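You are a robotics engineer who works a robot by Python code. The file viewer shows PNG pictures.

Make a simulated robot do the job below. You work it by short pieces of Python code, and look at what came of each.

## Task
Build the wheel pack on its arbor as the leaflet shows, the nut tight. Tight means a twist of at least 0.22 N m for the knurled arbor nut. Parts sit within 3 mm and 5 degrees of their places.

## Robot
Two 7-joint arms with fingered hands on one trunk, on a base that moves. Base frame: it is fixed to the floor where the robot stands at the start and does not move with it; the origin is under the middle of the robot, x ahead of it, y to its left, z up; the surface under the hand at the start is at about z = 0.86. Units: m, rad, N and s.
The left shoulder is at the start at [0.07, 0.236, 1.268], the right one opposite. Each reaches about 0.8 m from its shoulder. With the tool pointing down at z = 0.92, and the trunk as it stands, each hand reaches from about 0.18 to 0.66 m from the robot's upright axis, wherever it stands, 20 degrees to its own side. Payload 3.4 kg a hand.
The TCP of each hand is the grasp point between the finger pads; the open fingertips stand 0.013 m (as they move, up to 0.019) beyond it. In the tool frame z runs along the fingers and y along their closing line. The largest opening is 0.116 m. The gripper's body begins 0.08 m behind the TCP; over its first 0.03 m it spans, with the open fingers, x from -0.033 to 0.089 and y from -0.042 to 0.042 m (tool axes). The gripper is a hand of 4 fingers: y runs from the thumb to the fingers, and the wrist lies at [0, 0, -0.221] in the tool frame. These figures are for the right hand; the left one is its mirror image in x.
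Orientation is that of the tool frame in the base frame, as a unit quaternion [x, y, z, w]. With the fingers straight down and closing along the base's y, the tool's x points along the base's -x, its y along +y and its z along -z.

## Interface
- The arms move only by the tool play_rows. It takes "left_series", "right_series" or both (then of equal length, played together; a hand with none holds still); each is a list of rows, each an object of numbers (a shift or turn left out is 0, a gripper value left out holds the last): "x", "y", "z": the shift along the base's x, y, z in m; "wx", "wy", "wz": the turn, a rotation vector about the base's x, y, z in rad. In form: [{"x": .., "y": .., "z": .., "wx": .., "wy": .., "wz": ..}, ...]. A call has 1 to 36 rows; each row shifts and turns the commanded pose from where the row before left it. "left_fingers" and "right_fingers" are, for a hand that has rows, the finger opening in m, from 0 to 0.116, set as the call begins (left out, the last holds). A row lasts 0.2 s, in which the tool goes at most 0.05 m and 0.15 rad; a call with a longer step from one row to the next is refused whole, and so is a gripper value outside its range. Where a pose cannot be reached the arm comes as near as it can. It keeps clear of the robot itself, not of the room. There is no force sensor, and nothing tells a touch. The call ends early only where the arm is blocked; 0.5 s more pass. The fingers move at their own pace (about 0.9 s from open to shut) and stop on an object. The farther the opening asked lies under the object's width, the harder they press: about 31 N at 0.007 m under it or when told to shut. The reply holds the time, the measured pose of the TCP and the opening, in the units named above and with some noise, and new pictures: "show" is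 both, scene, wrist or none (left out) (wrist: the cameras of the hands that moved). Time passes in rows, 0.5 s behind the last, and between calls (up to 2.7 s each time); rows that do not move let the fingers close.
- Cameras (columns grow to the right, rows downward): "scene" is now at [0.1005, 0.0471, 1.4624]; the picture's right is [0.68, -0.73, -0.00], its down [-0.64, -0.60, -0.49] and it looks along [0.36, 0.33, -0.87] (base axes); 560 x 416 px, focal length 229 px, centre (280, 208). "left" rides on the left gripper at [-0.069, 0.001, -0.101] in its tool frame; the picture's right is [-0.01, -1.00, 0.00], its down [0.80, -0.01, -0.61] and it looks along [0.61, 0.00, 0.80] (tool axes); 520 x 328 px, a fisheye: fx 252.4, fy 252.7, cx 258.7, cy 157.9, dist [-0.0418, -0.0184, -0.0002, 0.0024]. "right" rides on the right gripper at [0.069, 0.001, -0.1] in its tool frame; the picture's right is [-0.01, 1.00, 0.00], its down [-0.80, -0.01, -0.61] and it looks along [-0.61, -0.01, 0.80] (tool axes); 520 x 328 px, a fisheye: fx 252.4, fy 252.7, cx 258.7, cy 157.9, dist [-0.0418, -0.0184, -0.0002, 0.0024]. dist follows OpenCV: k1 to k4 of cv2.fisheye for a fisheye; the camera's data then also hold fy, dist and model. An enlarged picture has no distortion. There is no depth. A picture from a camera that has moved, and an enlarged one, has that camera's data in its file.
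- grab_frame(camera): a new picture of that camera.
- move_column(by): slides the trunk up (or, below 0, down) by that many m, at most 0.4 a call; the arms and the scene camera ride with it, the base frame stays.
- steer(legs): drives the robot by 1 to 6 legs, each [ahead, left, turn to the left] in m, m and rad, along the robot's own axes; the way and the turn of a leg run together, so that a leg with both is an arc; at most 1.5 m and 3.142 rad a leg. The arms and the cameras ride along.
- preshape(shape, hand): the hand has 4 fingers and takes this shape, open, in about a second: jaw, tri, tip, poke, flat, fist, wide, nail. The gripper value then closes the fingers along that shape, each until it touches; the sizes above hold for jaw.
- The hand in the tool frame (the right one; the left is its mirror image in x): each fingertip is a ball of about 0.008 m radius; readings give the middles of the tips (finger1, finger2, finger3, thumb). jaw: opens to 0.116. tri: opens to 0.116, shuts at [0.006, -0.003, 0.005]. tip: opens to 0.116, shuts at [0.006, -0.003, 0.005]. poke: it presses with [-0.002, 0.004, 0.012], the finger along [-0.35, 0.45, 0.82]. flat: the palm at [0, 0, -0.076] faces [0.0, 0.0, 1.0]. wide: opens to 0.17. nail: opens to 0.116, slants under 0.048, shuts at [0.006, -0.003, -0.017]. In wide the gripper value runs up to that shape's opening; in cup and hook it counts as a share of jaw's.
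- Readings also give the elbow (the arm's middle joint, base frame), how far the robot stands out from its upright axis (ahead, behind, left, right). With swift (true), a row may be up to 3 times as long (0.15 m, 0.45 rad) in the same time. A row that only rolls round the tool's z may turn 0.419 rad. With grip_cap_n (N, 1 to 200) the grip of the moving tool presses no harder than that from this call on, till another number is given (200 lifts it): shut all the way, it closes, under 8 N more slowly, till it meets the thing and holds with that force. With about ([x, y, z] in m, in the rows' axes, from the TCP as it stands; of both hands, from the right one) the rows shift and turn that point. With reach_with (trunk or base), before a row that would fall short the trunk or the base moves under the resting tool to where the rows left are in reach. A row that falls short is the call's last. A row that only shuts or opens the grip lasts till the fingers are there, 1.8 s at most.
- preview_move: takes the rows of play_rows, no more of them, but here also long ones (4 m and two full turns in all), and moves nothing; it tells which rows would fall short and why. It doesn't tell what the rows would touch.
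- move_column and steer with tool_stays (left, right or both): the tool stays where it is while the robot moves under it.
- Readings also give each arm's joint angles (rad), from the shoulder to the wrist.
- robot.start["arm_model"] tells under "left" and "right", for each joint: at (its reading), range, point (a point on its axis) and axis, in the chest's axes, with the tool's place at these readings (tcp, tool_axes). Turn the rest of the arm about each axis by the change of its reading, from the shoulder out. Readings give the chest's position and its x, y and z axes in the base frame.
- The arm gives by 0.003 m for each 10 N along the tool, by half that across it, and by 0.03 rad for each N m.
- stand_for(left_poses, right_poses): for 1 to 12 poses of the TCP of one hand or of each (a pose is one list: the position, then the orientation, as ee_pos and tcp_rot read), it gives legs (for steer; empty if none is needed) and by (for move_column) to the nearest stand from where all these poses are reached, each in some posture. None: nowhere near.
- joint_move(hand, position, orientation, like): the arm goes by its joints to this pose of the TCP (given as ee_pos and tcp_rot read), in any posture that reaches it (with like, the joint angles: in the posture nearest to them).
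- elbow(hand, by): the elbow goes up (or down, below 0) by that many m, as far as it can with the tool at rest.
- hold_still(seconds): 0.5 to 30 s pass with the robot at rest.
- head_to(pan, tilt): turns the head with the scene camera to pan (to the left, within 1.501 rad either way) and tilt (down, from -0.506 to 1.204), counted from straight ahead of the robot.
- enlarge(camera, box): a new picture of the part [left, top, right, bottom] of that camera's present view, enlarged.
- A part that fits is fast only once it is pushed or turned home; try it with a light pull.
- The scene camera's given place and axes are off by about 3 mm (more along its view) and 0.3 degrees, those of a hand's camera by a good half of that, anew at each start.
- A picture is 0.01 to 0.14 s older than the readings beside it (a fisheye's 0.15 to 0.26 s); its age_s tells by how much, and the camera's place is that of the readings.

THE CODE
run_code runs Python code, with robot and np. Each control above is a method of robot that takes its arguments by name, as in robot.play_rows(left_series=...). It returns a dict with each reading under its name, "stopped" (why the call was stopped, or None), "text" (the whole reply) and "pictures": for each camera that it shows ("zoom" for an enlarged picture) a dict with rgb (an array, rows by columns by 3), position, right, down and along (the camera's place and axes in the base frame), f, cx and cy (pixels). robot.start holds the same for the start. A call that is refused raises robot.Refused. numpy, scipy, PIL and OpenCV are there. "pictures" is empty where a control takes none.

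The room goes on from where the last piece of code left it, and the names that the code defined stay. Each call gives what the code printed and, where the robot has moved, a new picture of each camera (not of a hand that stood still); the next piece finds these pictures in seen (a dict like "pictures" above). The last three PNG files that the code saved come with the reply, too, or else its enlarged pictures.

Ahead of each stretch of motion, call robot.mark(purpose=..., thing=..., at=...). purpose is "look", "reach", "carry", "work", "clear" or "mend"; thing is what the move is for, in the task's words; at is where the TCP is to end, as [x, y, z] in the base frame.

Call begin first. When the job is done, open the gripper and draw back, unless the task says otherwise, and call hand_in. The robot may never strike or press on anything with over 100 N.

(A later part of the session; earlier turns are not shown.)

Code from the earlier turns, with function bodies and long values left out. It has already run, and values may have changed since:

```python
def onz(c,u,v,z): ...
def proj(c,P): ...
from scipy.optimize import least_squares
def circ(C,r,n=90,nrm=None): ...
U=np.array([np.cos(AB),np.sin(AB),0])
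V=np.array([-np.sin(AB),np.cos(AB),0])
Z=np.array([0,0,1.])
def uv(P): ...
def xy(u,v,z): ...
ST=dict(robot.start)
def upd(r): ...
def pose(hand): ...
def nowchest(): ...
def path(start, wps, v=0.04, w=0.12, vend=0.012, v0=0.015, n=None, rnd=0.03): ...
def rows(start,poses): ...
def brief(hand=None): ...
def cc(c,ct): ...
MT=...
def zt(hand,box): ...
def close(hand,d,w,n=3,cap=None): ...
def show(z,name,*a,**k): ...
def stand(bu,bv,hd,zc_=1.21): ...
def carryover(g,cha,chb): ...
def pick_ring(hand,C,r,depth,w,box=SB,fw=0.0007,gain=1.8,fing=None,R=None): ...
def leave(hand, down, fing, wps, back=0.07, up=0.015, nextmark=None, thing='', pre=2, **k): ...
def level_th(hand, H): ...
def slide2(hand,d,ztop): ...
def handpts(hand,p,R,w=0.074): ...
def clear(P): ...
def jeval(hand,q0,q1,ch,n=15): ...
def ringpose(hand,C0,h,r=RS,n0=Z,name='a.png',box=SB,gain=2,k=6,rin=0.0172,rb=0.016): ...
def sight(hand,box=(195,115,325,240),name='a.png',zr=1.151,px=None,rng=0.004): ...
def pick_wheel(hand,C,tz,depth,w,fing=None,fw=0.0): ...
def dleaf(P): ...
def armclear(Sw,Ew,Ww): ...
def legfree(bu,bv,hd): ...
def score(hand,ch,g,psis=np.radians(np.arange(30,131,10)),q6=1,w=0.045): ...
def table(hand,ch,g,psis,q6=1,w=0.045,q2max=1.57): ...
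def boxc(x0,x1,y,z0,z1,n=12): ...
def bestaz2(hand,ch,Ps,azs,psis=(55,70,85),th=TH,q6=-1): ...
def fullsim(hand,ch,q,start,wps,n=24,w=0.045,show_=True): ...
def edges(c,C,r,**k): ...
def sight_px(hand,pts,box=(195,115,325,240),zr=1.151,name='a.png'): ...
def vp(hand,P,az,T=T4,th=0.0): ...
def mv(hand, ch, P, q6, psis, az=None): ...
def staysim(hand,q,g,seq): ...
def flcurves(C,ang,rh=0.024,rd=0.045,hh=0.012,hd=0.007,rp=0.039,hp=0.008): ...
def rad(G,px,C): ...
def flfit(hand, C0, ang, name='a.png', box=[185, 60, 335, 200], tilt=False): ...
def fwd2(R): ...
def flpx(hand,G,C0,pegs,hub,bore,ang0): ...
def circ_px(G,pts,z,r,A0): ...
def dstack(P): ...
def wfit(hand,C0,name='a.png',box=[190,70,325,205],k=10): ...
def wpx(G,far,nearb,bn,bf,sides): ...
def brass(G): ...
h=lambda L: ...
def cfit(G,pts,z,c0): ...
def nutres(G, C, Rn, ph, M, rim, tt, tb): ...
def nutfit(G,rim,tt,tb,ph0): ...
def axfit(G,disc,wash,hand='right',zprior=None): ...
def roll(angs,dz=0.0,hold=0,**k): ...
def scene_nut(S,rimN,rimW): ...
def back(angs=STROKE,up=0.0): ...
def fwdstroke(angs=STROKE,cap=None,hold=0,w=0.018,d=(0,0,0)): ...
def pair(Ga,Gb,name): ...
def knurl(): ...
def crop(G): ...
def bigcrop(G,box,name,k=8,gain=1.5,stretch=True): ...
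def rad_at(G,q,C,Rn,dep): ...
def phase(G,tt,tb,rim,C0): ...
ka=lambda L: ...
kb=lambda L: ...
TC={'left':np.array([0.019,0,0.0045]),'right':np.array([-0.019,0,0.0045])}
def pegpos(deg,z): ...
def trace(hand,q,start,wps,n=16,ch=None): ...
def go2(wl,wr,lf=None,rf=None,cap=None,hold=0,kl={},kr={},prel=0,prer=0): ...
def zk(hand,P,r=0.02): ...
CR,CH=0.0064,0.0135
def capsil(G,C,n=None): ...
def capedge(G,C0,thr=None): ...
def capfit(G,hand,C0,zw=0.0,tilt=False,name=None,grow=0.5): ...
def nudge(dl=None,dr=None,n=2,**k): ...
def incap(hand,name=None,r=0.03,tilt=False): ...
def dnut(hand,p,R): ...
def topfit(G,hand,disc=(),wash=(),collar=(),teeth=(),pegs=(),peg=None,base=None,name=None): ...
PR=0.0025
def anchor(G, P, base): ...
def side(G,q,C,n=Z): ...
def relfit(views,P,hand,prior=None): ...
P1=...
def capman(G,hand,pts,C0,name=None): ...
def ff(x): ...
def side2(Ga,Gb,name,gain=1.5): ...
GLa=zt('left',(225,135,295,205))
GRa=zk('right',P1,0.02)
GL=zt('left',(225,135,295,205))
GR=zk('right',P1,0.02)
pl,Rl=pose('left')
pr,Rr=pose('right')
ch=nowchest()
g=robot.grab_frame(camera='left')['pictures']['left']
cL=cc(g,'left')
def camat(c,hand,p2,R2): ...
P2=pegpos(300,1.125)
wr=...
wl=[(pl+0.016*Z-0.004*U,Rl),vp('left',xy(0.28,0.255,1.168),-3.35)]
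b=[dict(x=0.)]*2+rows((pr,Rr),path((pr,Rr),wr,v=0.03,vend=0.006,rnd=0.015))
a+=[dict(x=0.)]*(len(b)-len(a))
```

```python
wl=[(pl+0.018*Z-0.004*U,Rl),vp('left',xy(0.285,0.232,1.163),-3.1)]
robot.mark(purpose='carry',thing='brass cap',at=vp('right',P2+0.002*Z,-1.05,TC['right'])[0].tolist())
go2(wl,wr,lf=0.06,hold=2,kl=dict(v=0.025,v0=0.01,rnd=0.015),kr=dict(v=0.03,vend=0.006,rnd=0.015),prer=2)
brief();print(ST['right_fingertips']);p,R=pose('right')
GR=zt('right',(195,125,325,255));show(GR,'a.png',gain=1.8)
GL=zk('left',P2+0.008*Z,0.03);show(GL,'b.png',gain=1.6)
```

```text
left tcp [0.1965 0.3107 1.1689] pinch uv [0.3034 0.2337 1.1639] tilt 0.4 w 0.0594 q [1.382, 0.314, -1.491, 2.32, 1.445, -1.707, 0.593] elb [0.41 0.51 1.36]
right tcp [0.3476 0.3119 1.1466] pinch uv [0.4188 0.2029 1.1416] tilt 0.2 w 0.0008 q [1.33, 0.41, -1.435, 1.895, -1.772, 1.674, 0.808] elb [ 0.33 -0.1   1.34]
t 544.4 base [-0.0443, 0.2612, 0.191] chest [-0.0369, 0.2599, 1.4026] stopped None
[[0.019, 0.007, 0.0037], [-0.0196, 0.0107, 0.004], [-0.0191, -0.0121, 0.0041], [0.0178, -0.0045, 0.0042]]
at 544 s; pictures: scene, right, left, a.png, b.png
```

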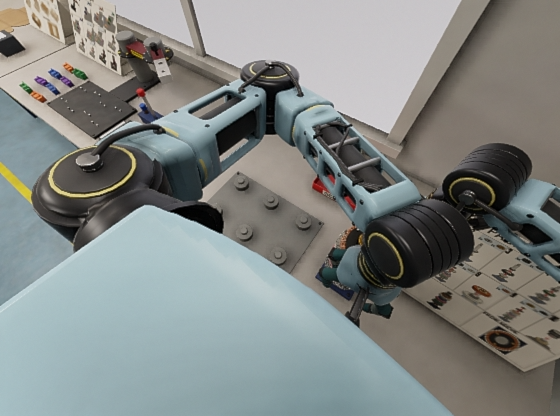

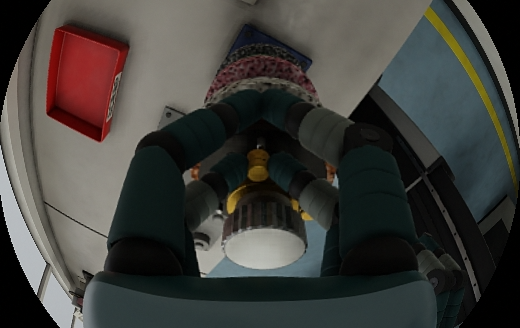

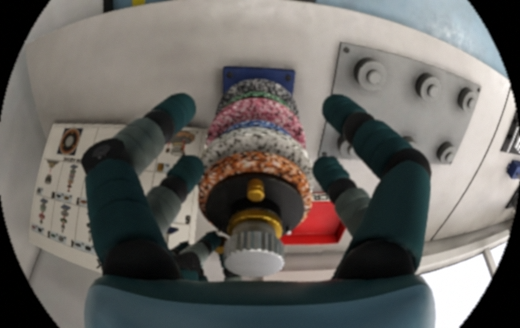

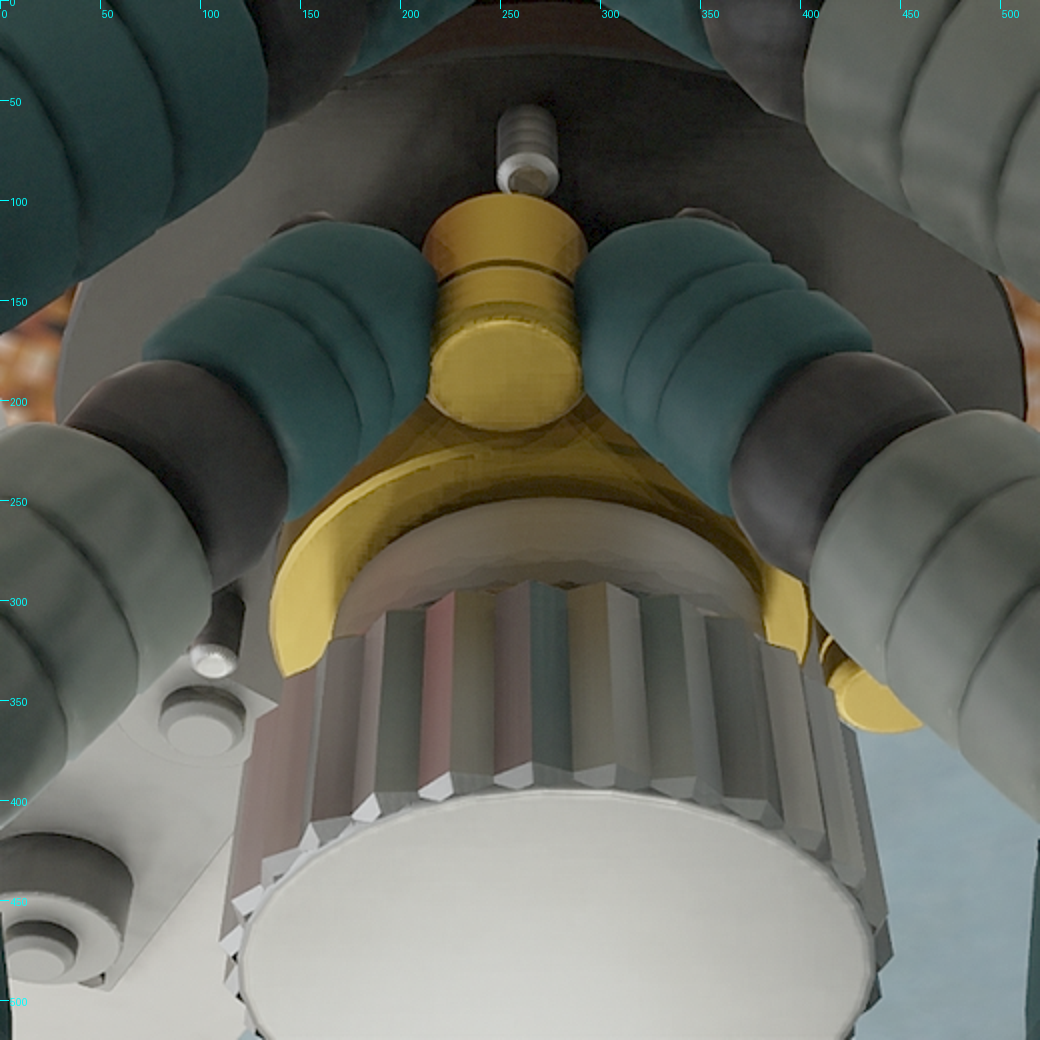

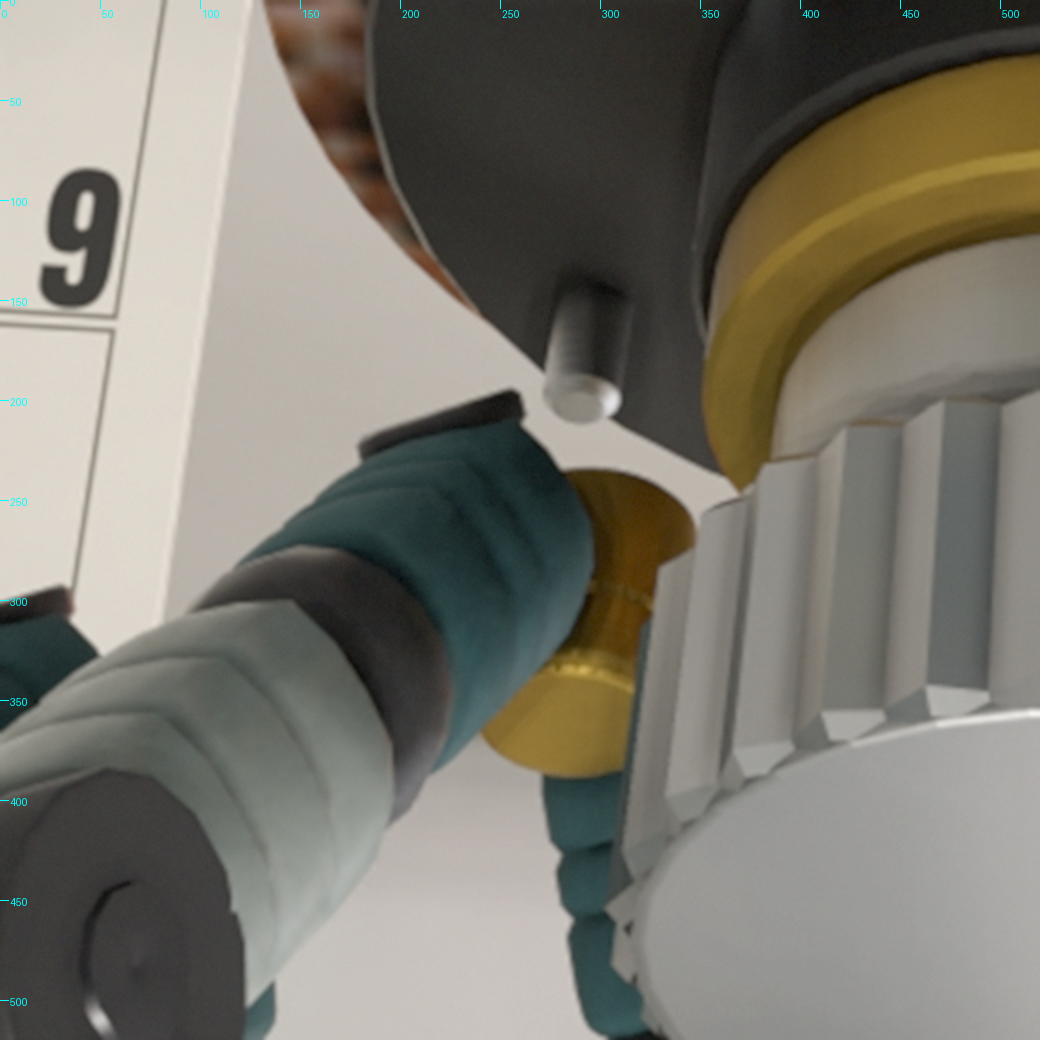

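```python
P2=onz(GR,528/2,181/2,1.1245);print(uv(P2),(R.T@(P2-p)*1e3).round(1))
e,V_=relfit([(GR,(527/2,104/2),h([(505,193),(465,201),(435,222),(545,200),(577,225)]),h([(423,250),(587,250)])),(GL,(596/2,283/2),h([(600,468),(570,470),(640,478),(675,503),(694,535)]),[])],P2,'right')
print('cap bottom in tool',(R.T@(P2+e-p)*1e3).round(1))
show(V_[0][0],'a.png',gain=1.8,curves=[circ(P2+e,CR),circ(P2+e+0.014*Z,0.0054),circ(P2-0.0072*Z,PR),circ(P2,0.0016)]);show(V_[1][0],'b.png',gain=1.6,curves=[circ(P2+e,CR),circ(P2+e+0.014*Z,0.0054),circ(P2-0.0072*Z,PR),circ(P2,0.0016)])
```

```text
[0.4192 0.2011 1.1245] [-17.1   0.6  22.1]
cap bottom rel peg top (tool axes) [-5.26 -2.09 -3.53] res [ 0.13  0.07  0.1   0.3   0.37  0.05  0.45 -0.91  0.12 -1.31  0.13  2.21]
cap bottom in tool [-22.4  -1.5  18.6]
at 544 s; pictures: a.png, b.png
```

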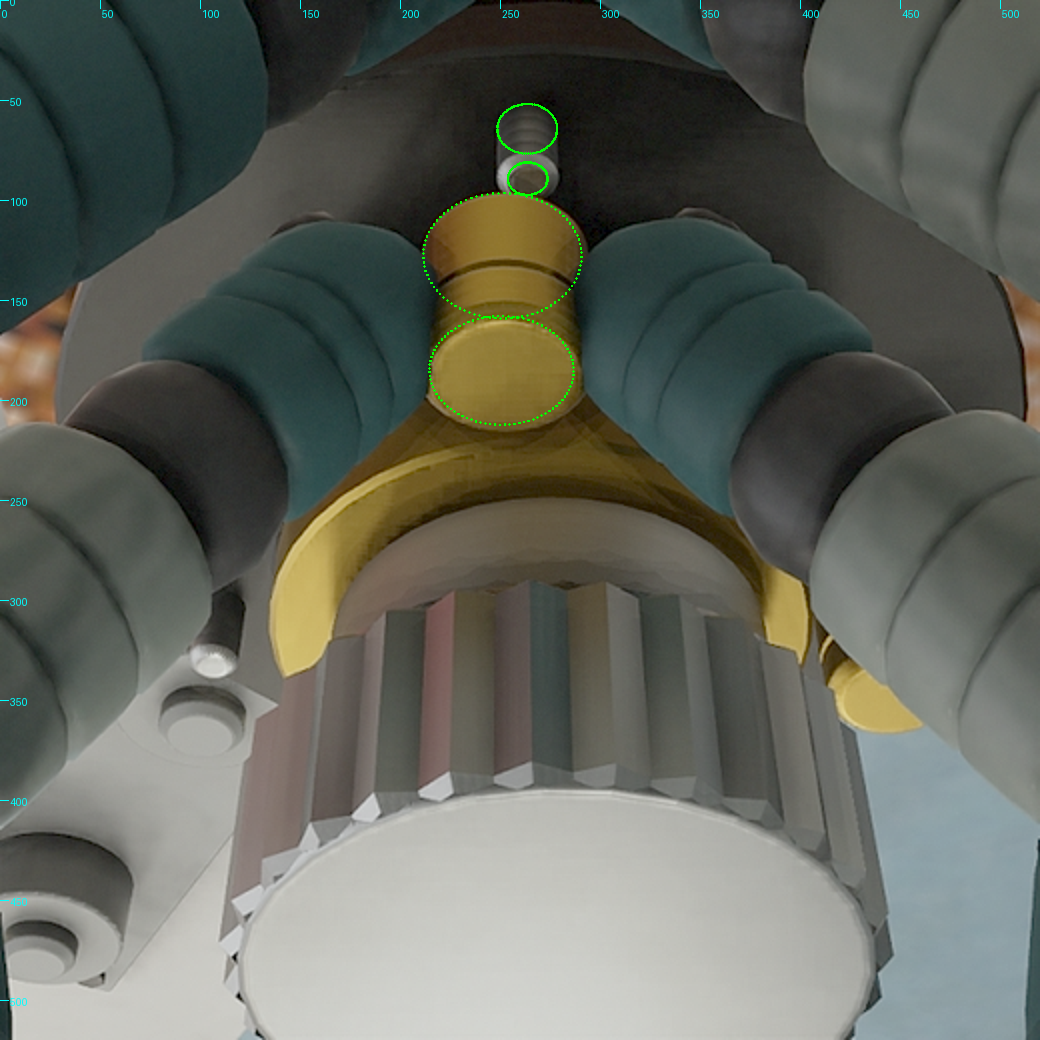

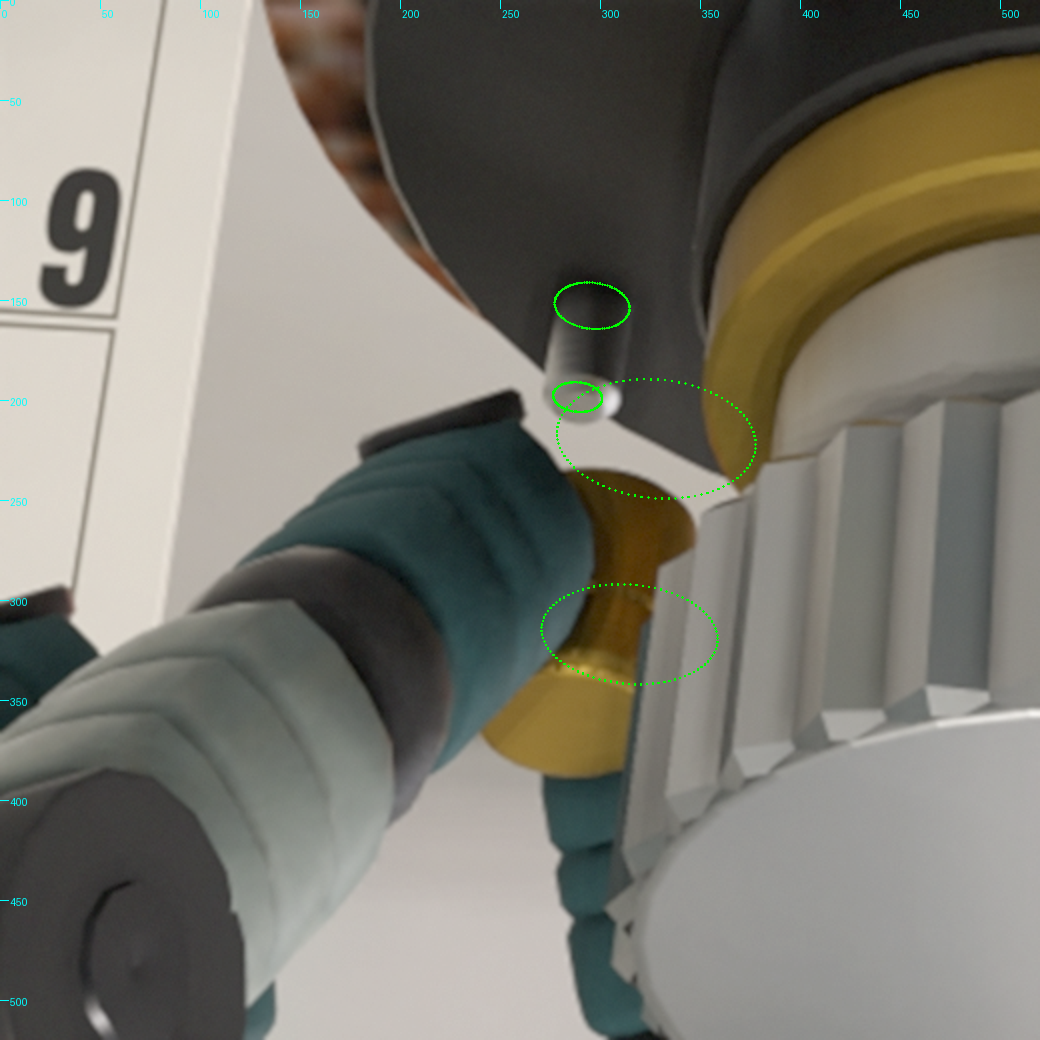

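```python
def anchor(G,P,base,top=None):
    G=dict(G);d=(G['position']-P)*[1,1,0];d/=np.linalg.norm(d);B=P-0.0072*Z+PR*d;q=base
    if top is not None: B,q=P,top
    r=onz(G,*q,B[2])-G['position'];r/=np.linalg.norm(r);e=B-G['position'];G['position']=G['position']+(e-(e@r)*r);return G
def relfit(views,P,hand,z0=0.008,names=('a.png','b.png')):
    V_=[(anchor(G,P,b,t),arc,sd) for G,b,t,arc,sd in views];p,R=pose(hand)
    def ff(c):
        o=[]
        for G,arc,sd in V_:
            k=(G['position'][2]-c[2])/np.linalg.norm(G['position']-c)
            o+=[(rad(G,q,c+0.0002*Z)-CR)*k for q in arc]+[side(G,q,c)-CR for q in sd]
        return o
    s=least_squares(ff,P+z0*Z,x_scale=0.001);c=s.x;print('cap bottom rel peg top (tool axes)',(R.T@(c-P)*1e3).round(2),'in tool',(R.T@(c-p)*1e3).round(1),'res',(s.fun*1e3).round(2))
    for (G,_,_),n in zip(V_,names): show(G,n,gain=1.7,curves=[circ(c,CR),circ(c+0.014*Z,0.0054),circ(P-0.0072*Z,PR),circ(P,0.0016)])
    return R.T@(c-P)*1e3
e=relfit([(GR,None,(528/2,181/2),h([(505,193),(465,201),(435,222),(545,200),(577,225)]),h([(423,250),(587,250)])),(GL,None,(581/2,406/2),h([(600,468),(570,470),(640,478),(675,503),(694,535)]),[])],P2,'right')
```

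```text
cap bottom rel peg top (tool axes) [-1.36 -1.8  -8.33] in tool [-18.5  -1.2  13.8] res [-0.08 -0.05  0.04 -0.   -0.01  0.02 -0.07  0.14  0.02  0.04 -0.19 -0.09]
at 544 s; pictures: a.png, b.png
```

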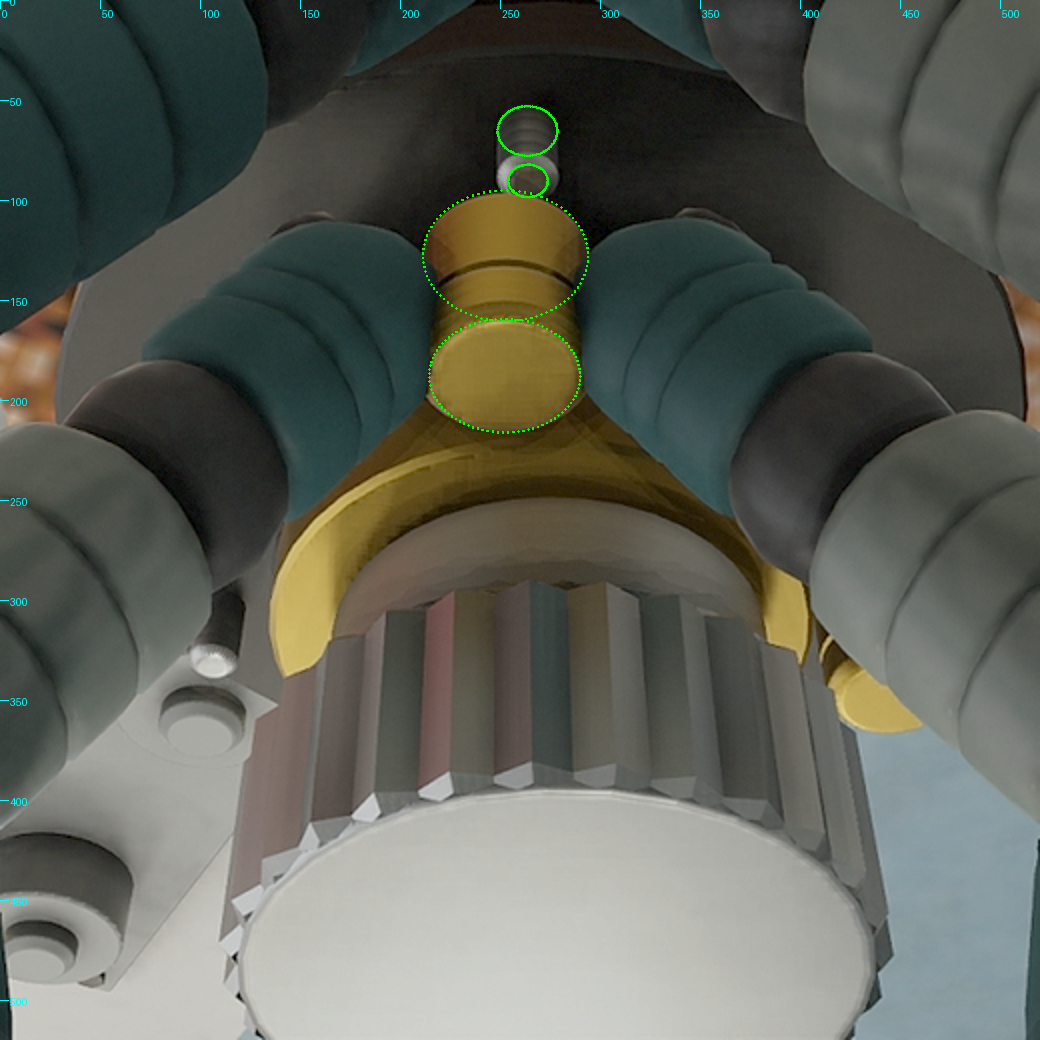

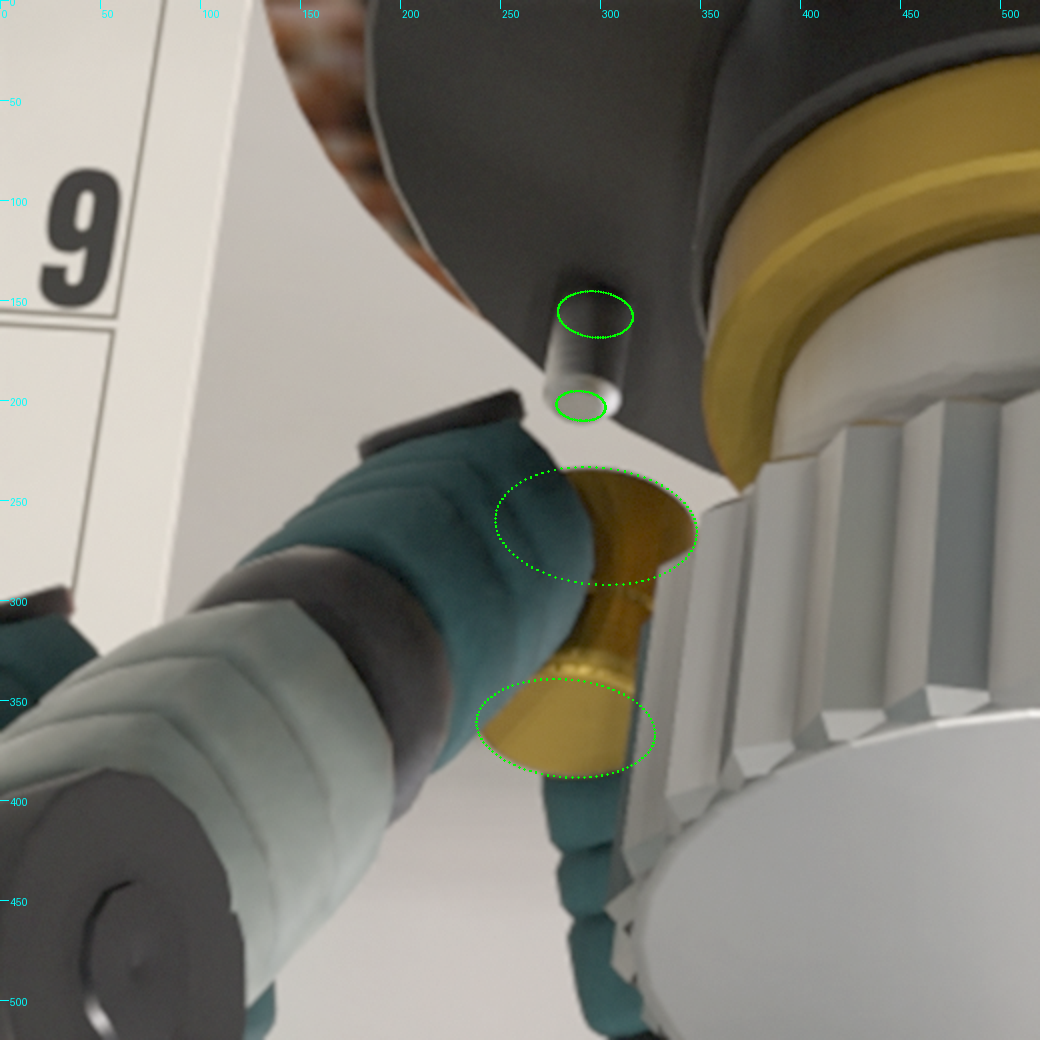

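```python
d=R@np.array([0.0013,0.0016,0])
upd(robot.play_rows(right_series=[dict(x=d[0],y=d[1],z=-0.003),dict(z=-0.0025),dict(z=-0.0013),dict(x=0.),dict(x=0.)]));p,R=pose('right')
GR=zt('right',(220,125,300,205));show(GR,'a.png',gain=1.8)
GL=zk('left',P2+0.003*Z,0.022);show(GL,'b.png',gain=1.7)
```

```text
at 545 s; pictures: scene, right, a.png, b.png
```

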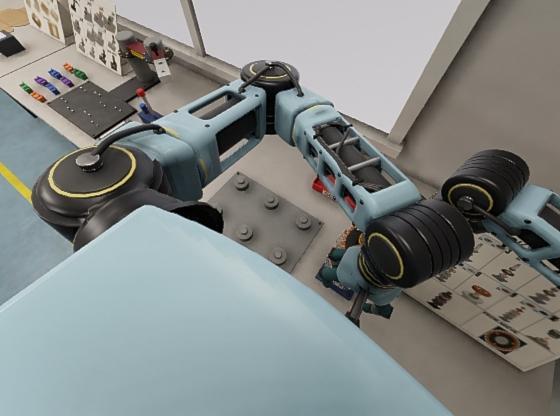

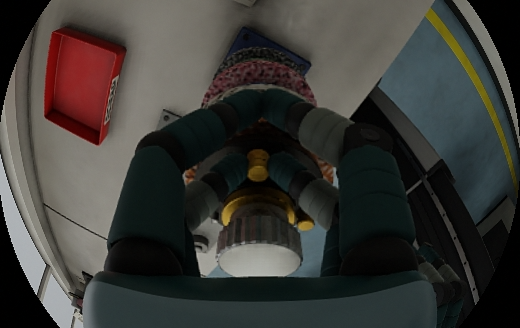

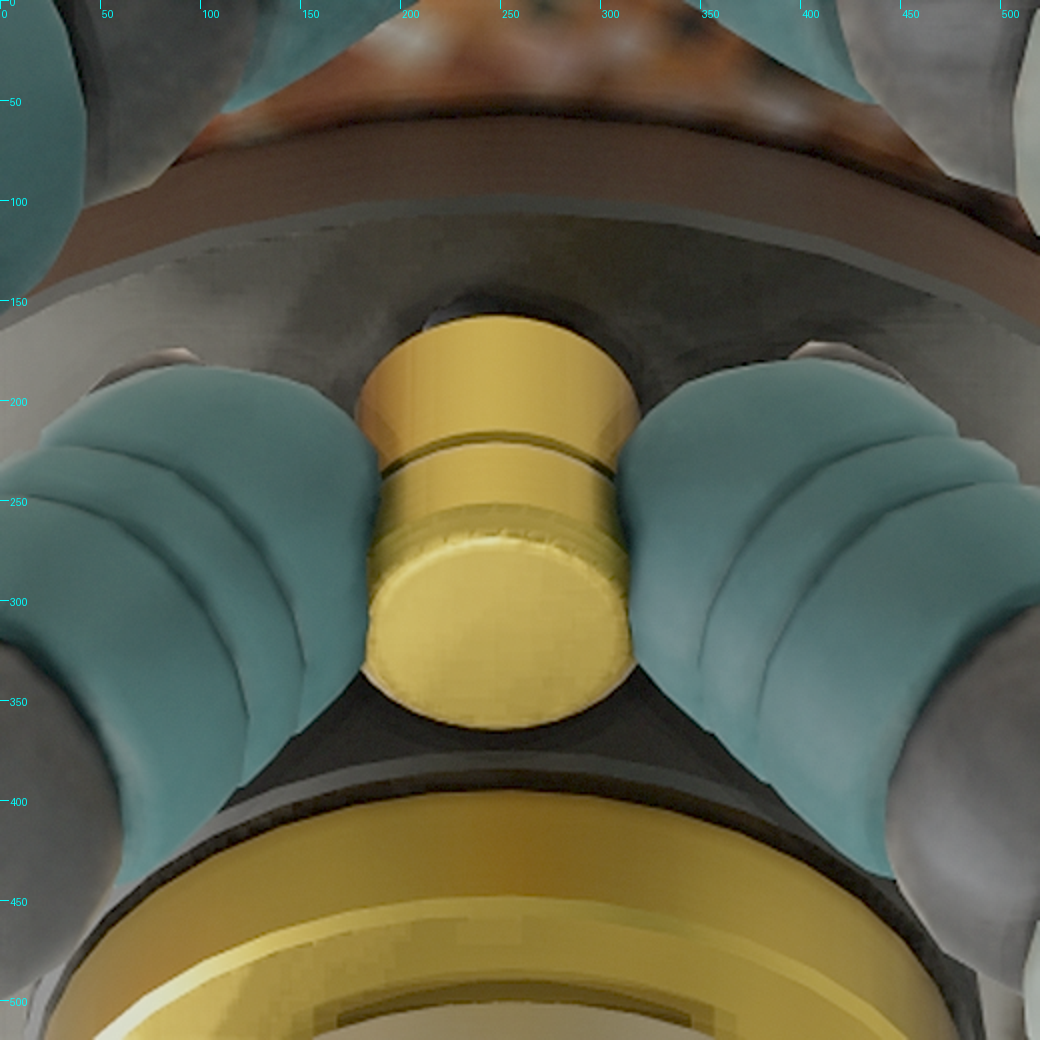

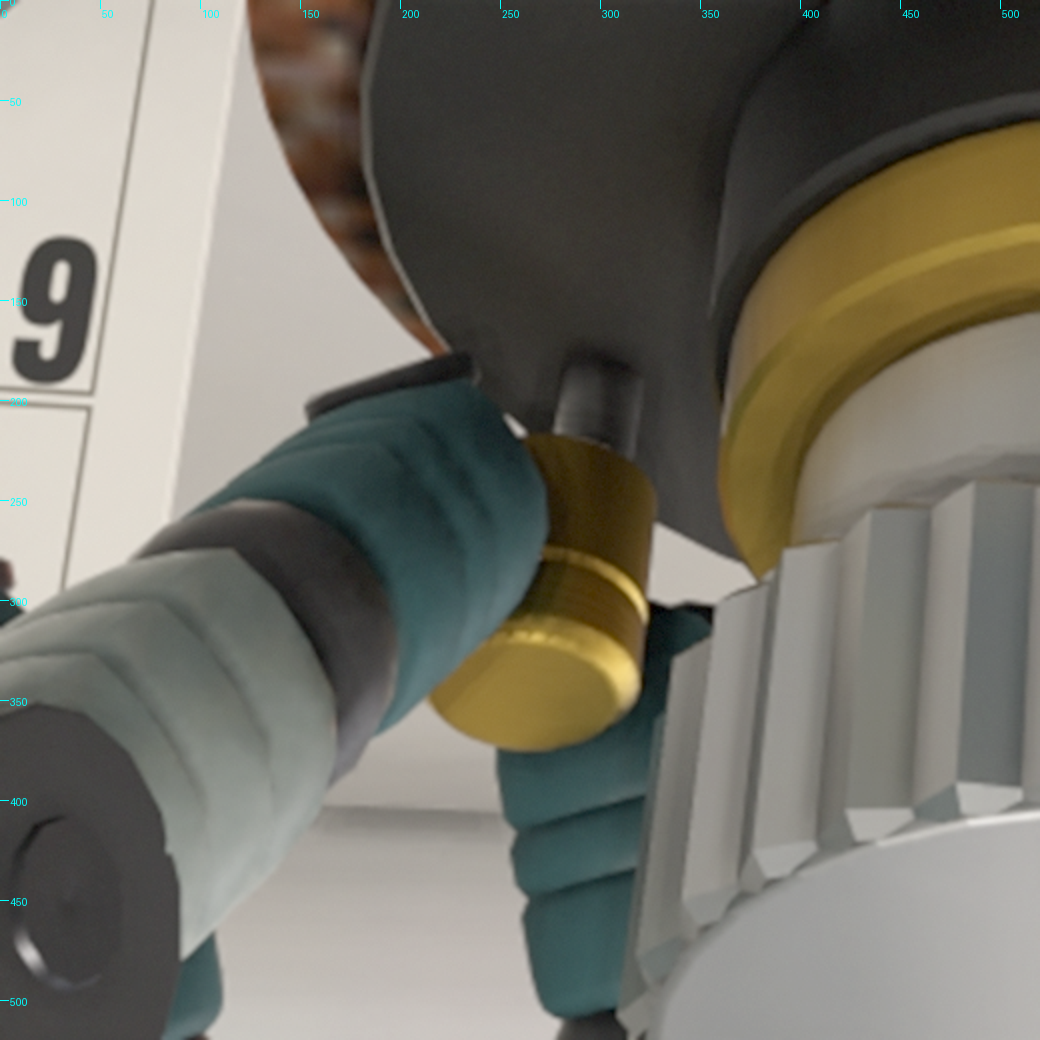

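```python
PHh=0.0076
def anchor(G,P,base,top=None):
    G=dict(G);d=(G['position']-P)*[1,1,0];d/=np.linalg.norm(d);B=P-PHh*Z+PR*d;q=base
    if top is not None: B,q=P,top
    r=onz(G,*q,B[2])-G['position'];r/=np.linalg.norm(r);e=B-G['position'];G['position']=G['position']+(e-(e@r)*r);return G
e=relfit([(GR,(479/2,293/2),None,h([(497,315),(430,327),(380,365),(560,325),(615,362)]),h([(355,412),(641,412)])),(GL,(604/2,351/2),None,h([(550,434),(590,440),(625,457),(650,484)]),h([(656,510),(641,680)]))],P2,'right',z0=0.001)
```

```text
cap bottom rel peg top (tool axes) [ 1.39  0.91 -1.41] in tool [-17.4  -1.8  13.6] res [ 0.05  0.07 -0.05  0.11  0.09 -0.07  0.07 -0.05 -0.01 -0.07 -0.1  -0.07  0.43]
at 545 s; pictures: a.png, b.png
```

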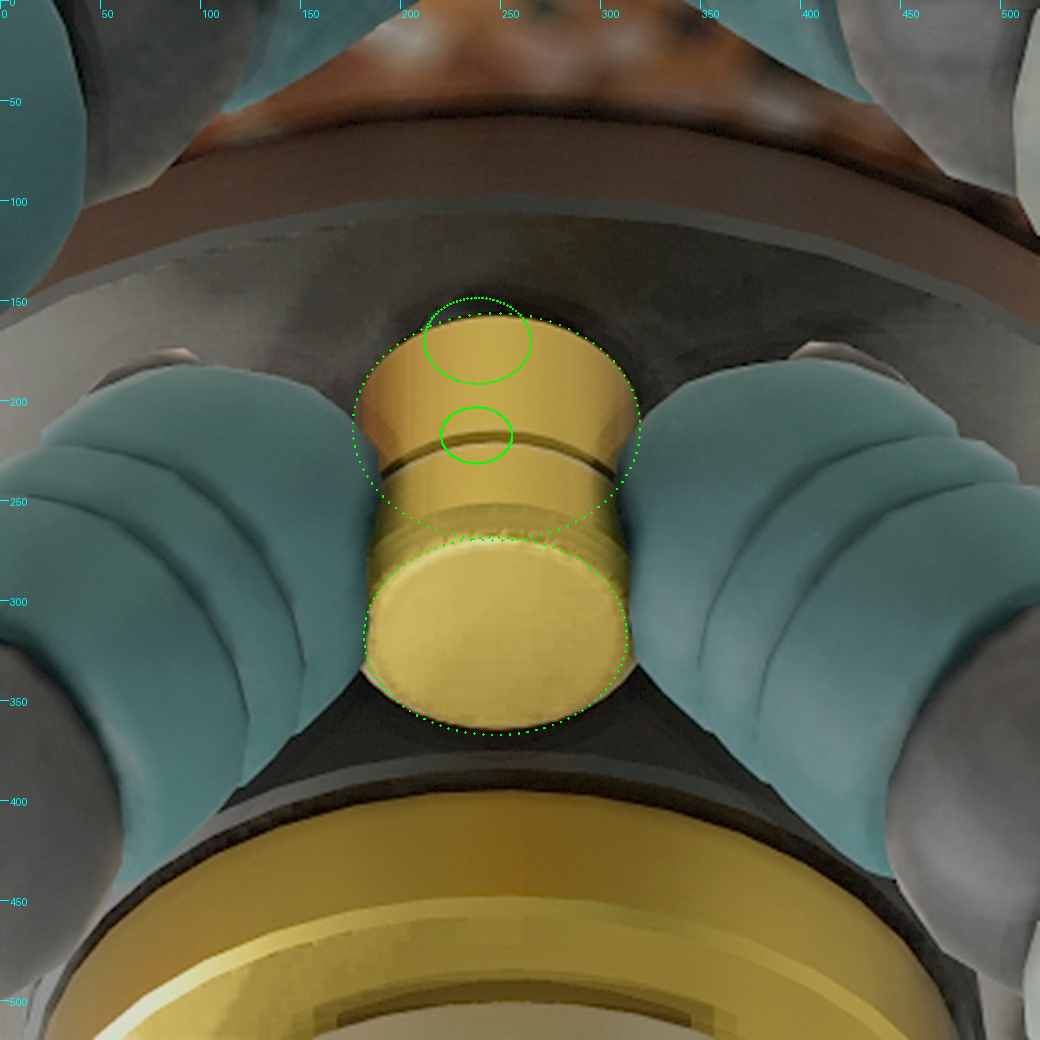

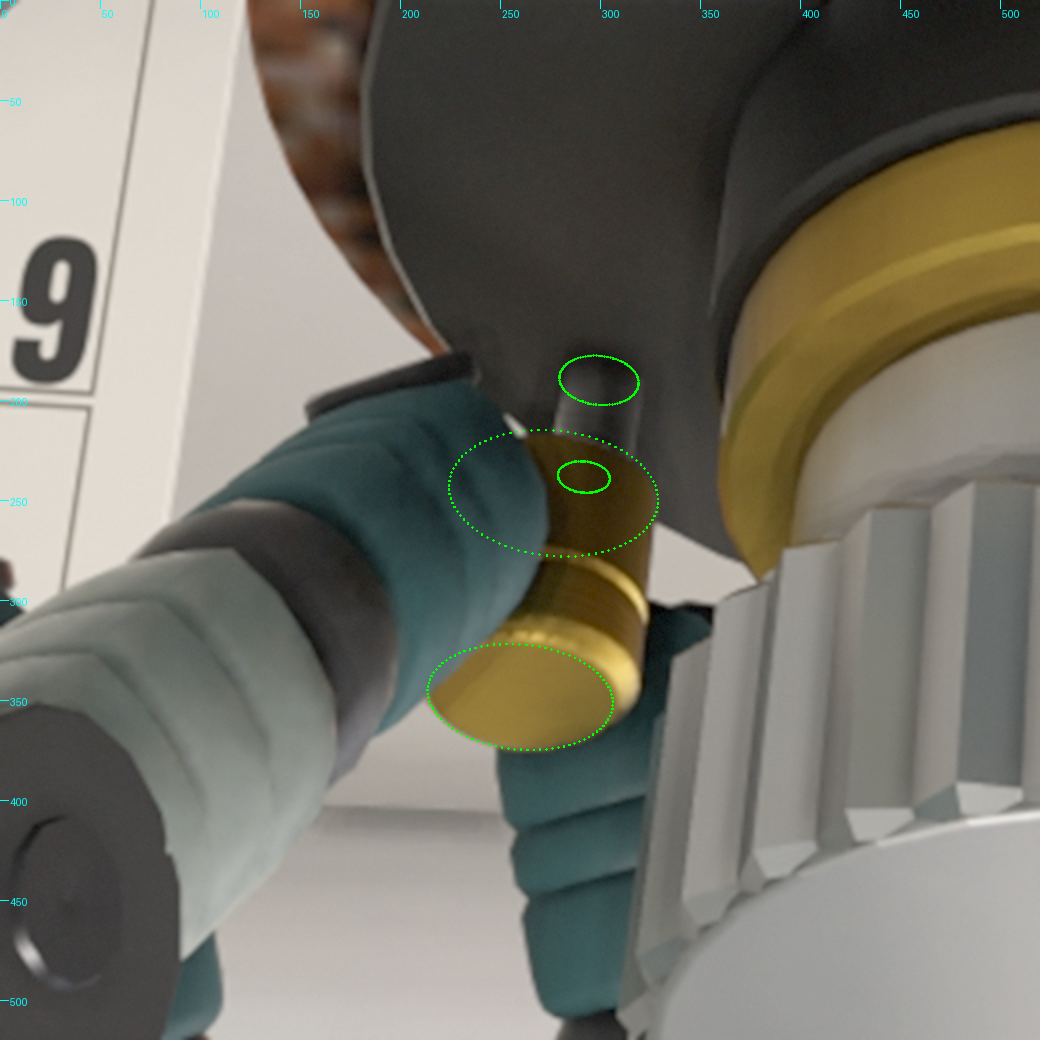

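```python
nudge(None,(-1.2,-0.8,0.6),n=2);p,R=pose('right')
GR=zt('right',(220,125,300,205));show(GR,'a.png',gain=2.0)
GL=zk('left',P2+0.003*Z,0.022);show(GL,'b.png',gain=1.9)
```

```text
at 546 s; pictures: scene, a.png, b.png
```

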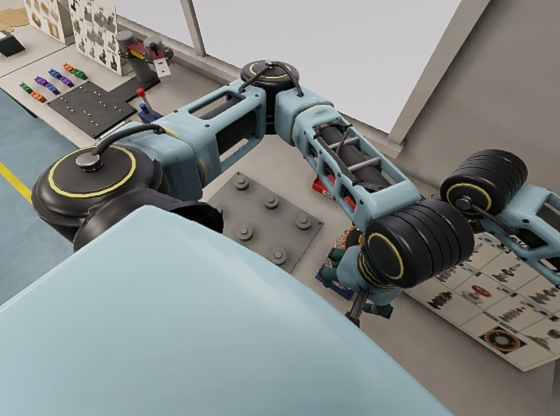

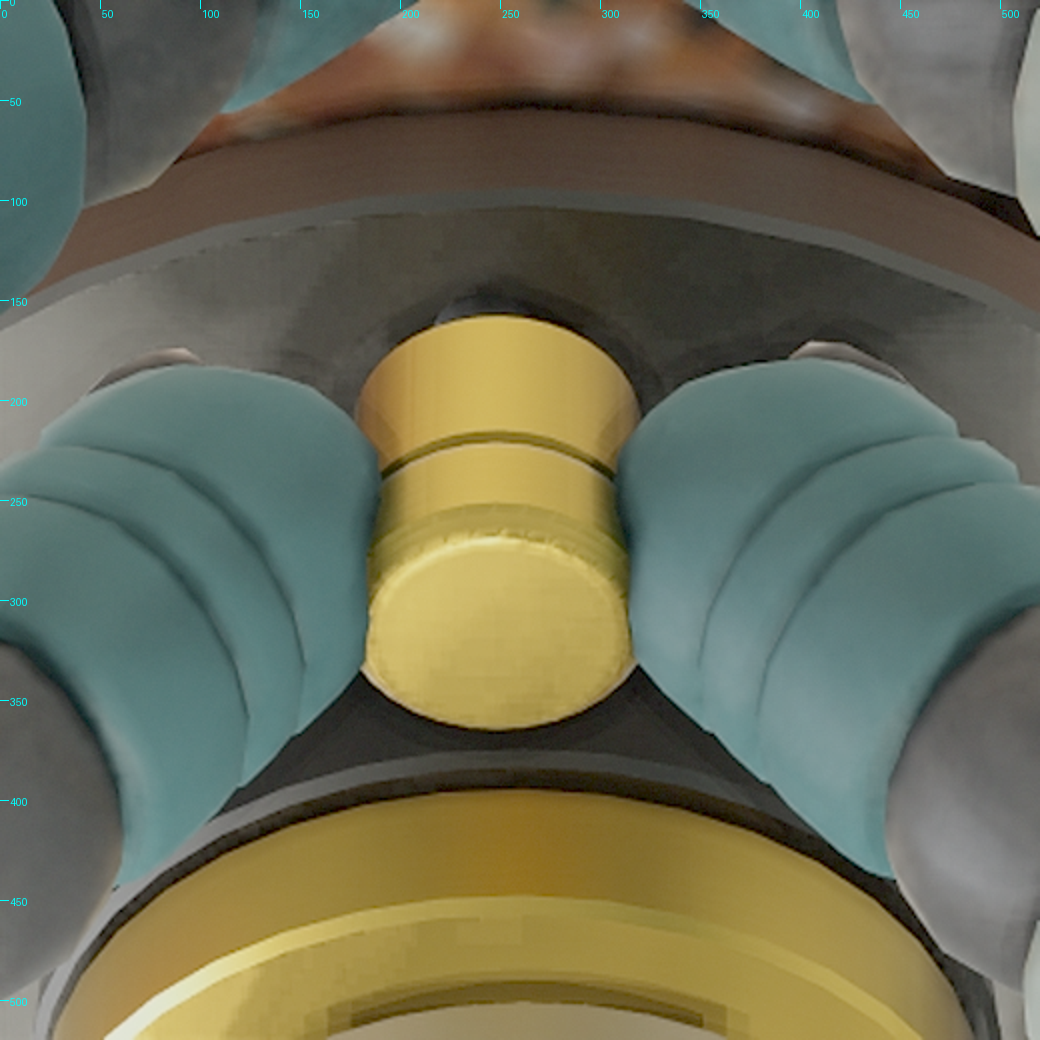

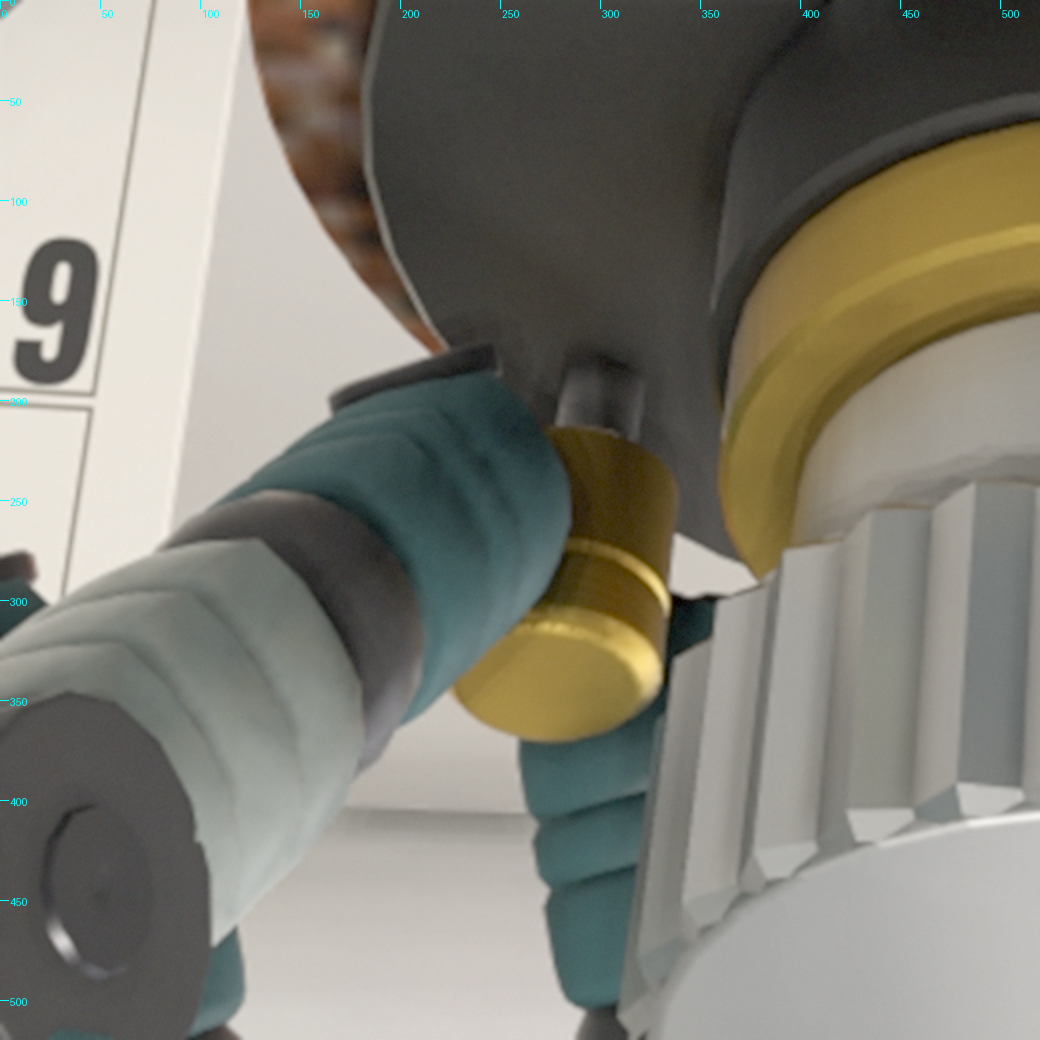

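```python
robot.mark(purpose='work',thing='brass cap',at=(p-0.008*Z).tolist())
d=R@np.array([-0.0004,-0.0002,0]);GRa,GLa=GR,GL
upd(robot.play_rows(right_series=[dict(x=d[0],y=d[1],z=-0.0008),dict(z=-0.0015),dict(z=-0.0017),dict(x=0.),dict(x=0.)]));p,R=pose('right');print(p,ST['right_fingertips'])
GR=zt('right',(220,125,300,205));GL=zk('left',P2+0.003*Z,0.022)
side2(GRa,GR,'a.png',1.8);side2(GLa,GL,'b.png',1.8)
```

```text
[0.3465 0.3112 1.1361] [[0.019, 0.007, 0.0037], [-0.0196, 0.0107, 0.004], [-0.0191, -0.0121, 0.0041], [0.0178, -0.0045, 0.0042]]
at 547 s; pictures: scene, right, a.png, b.png
```

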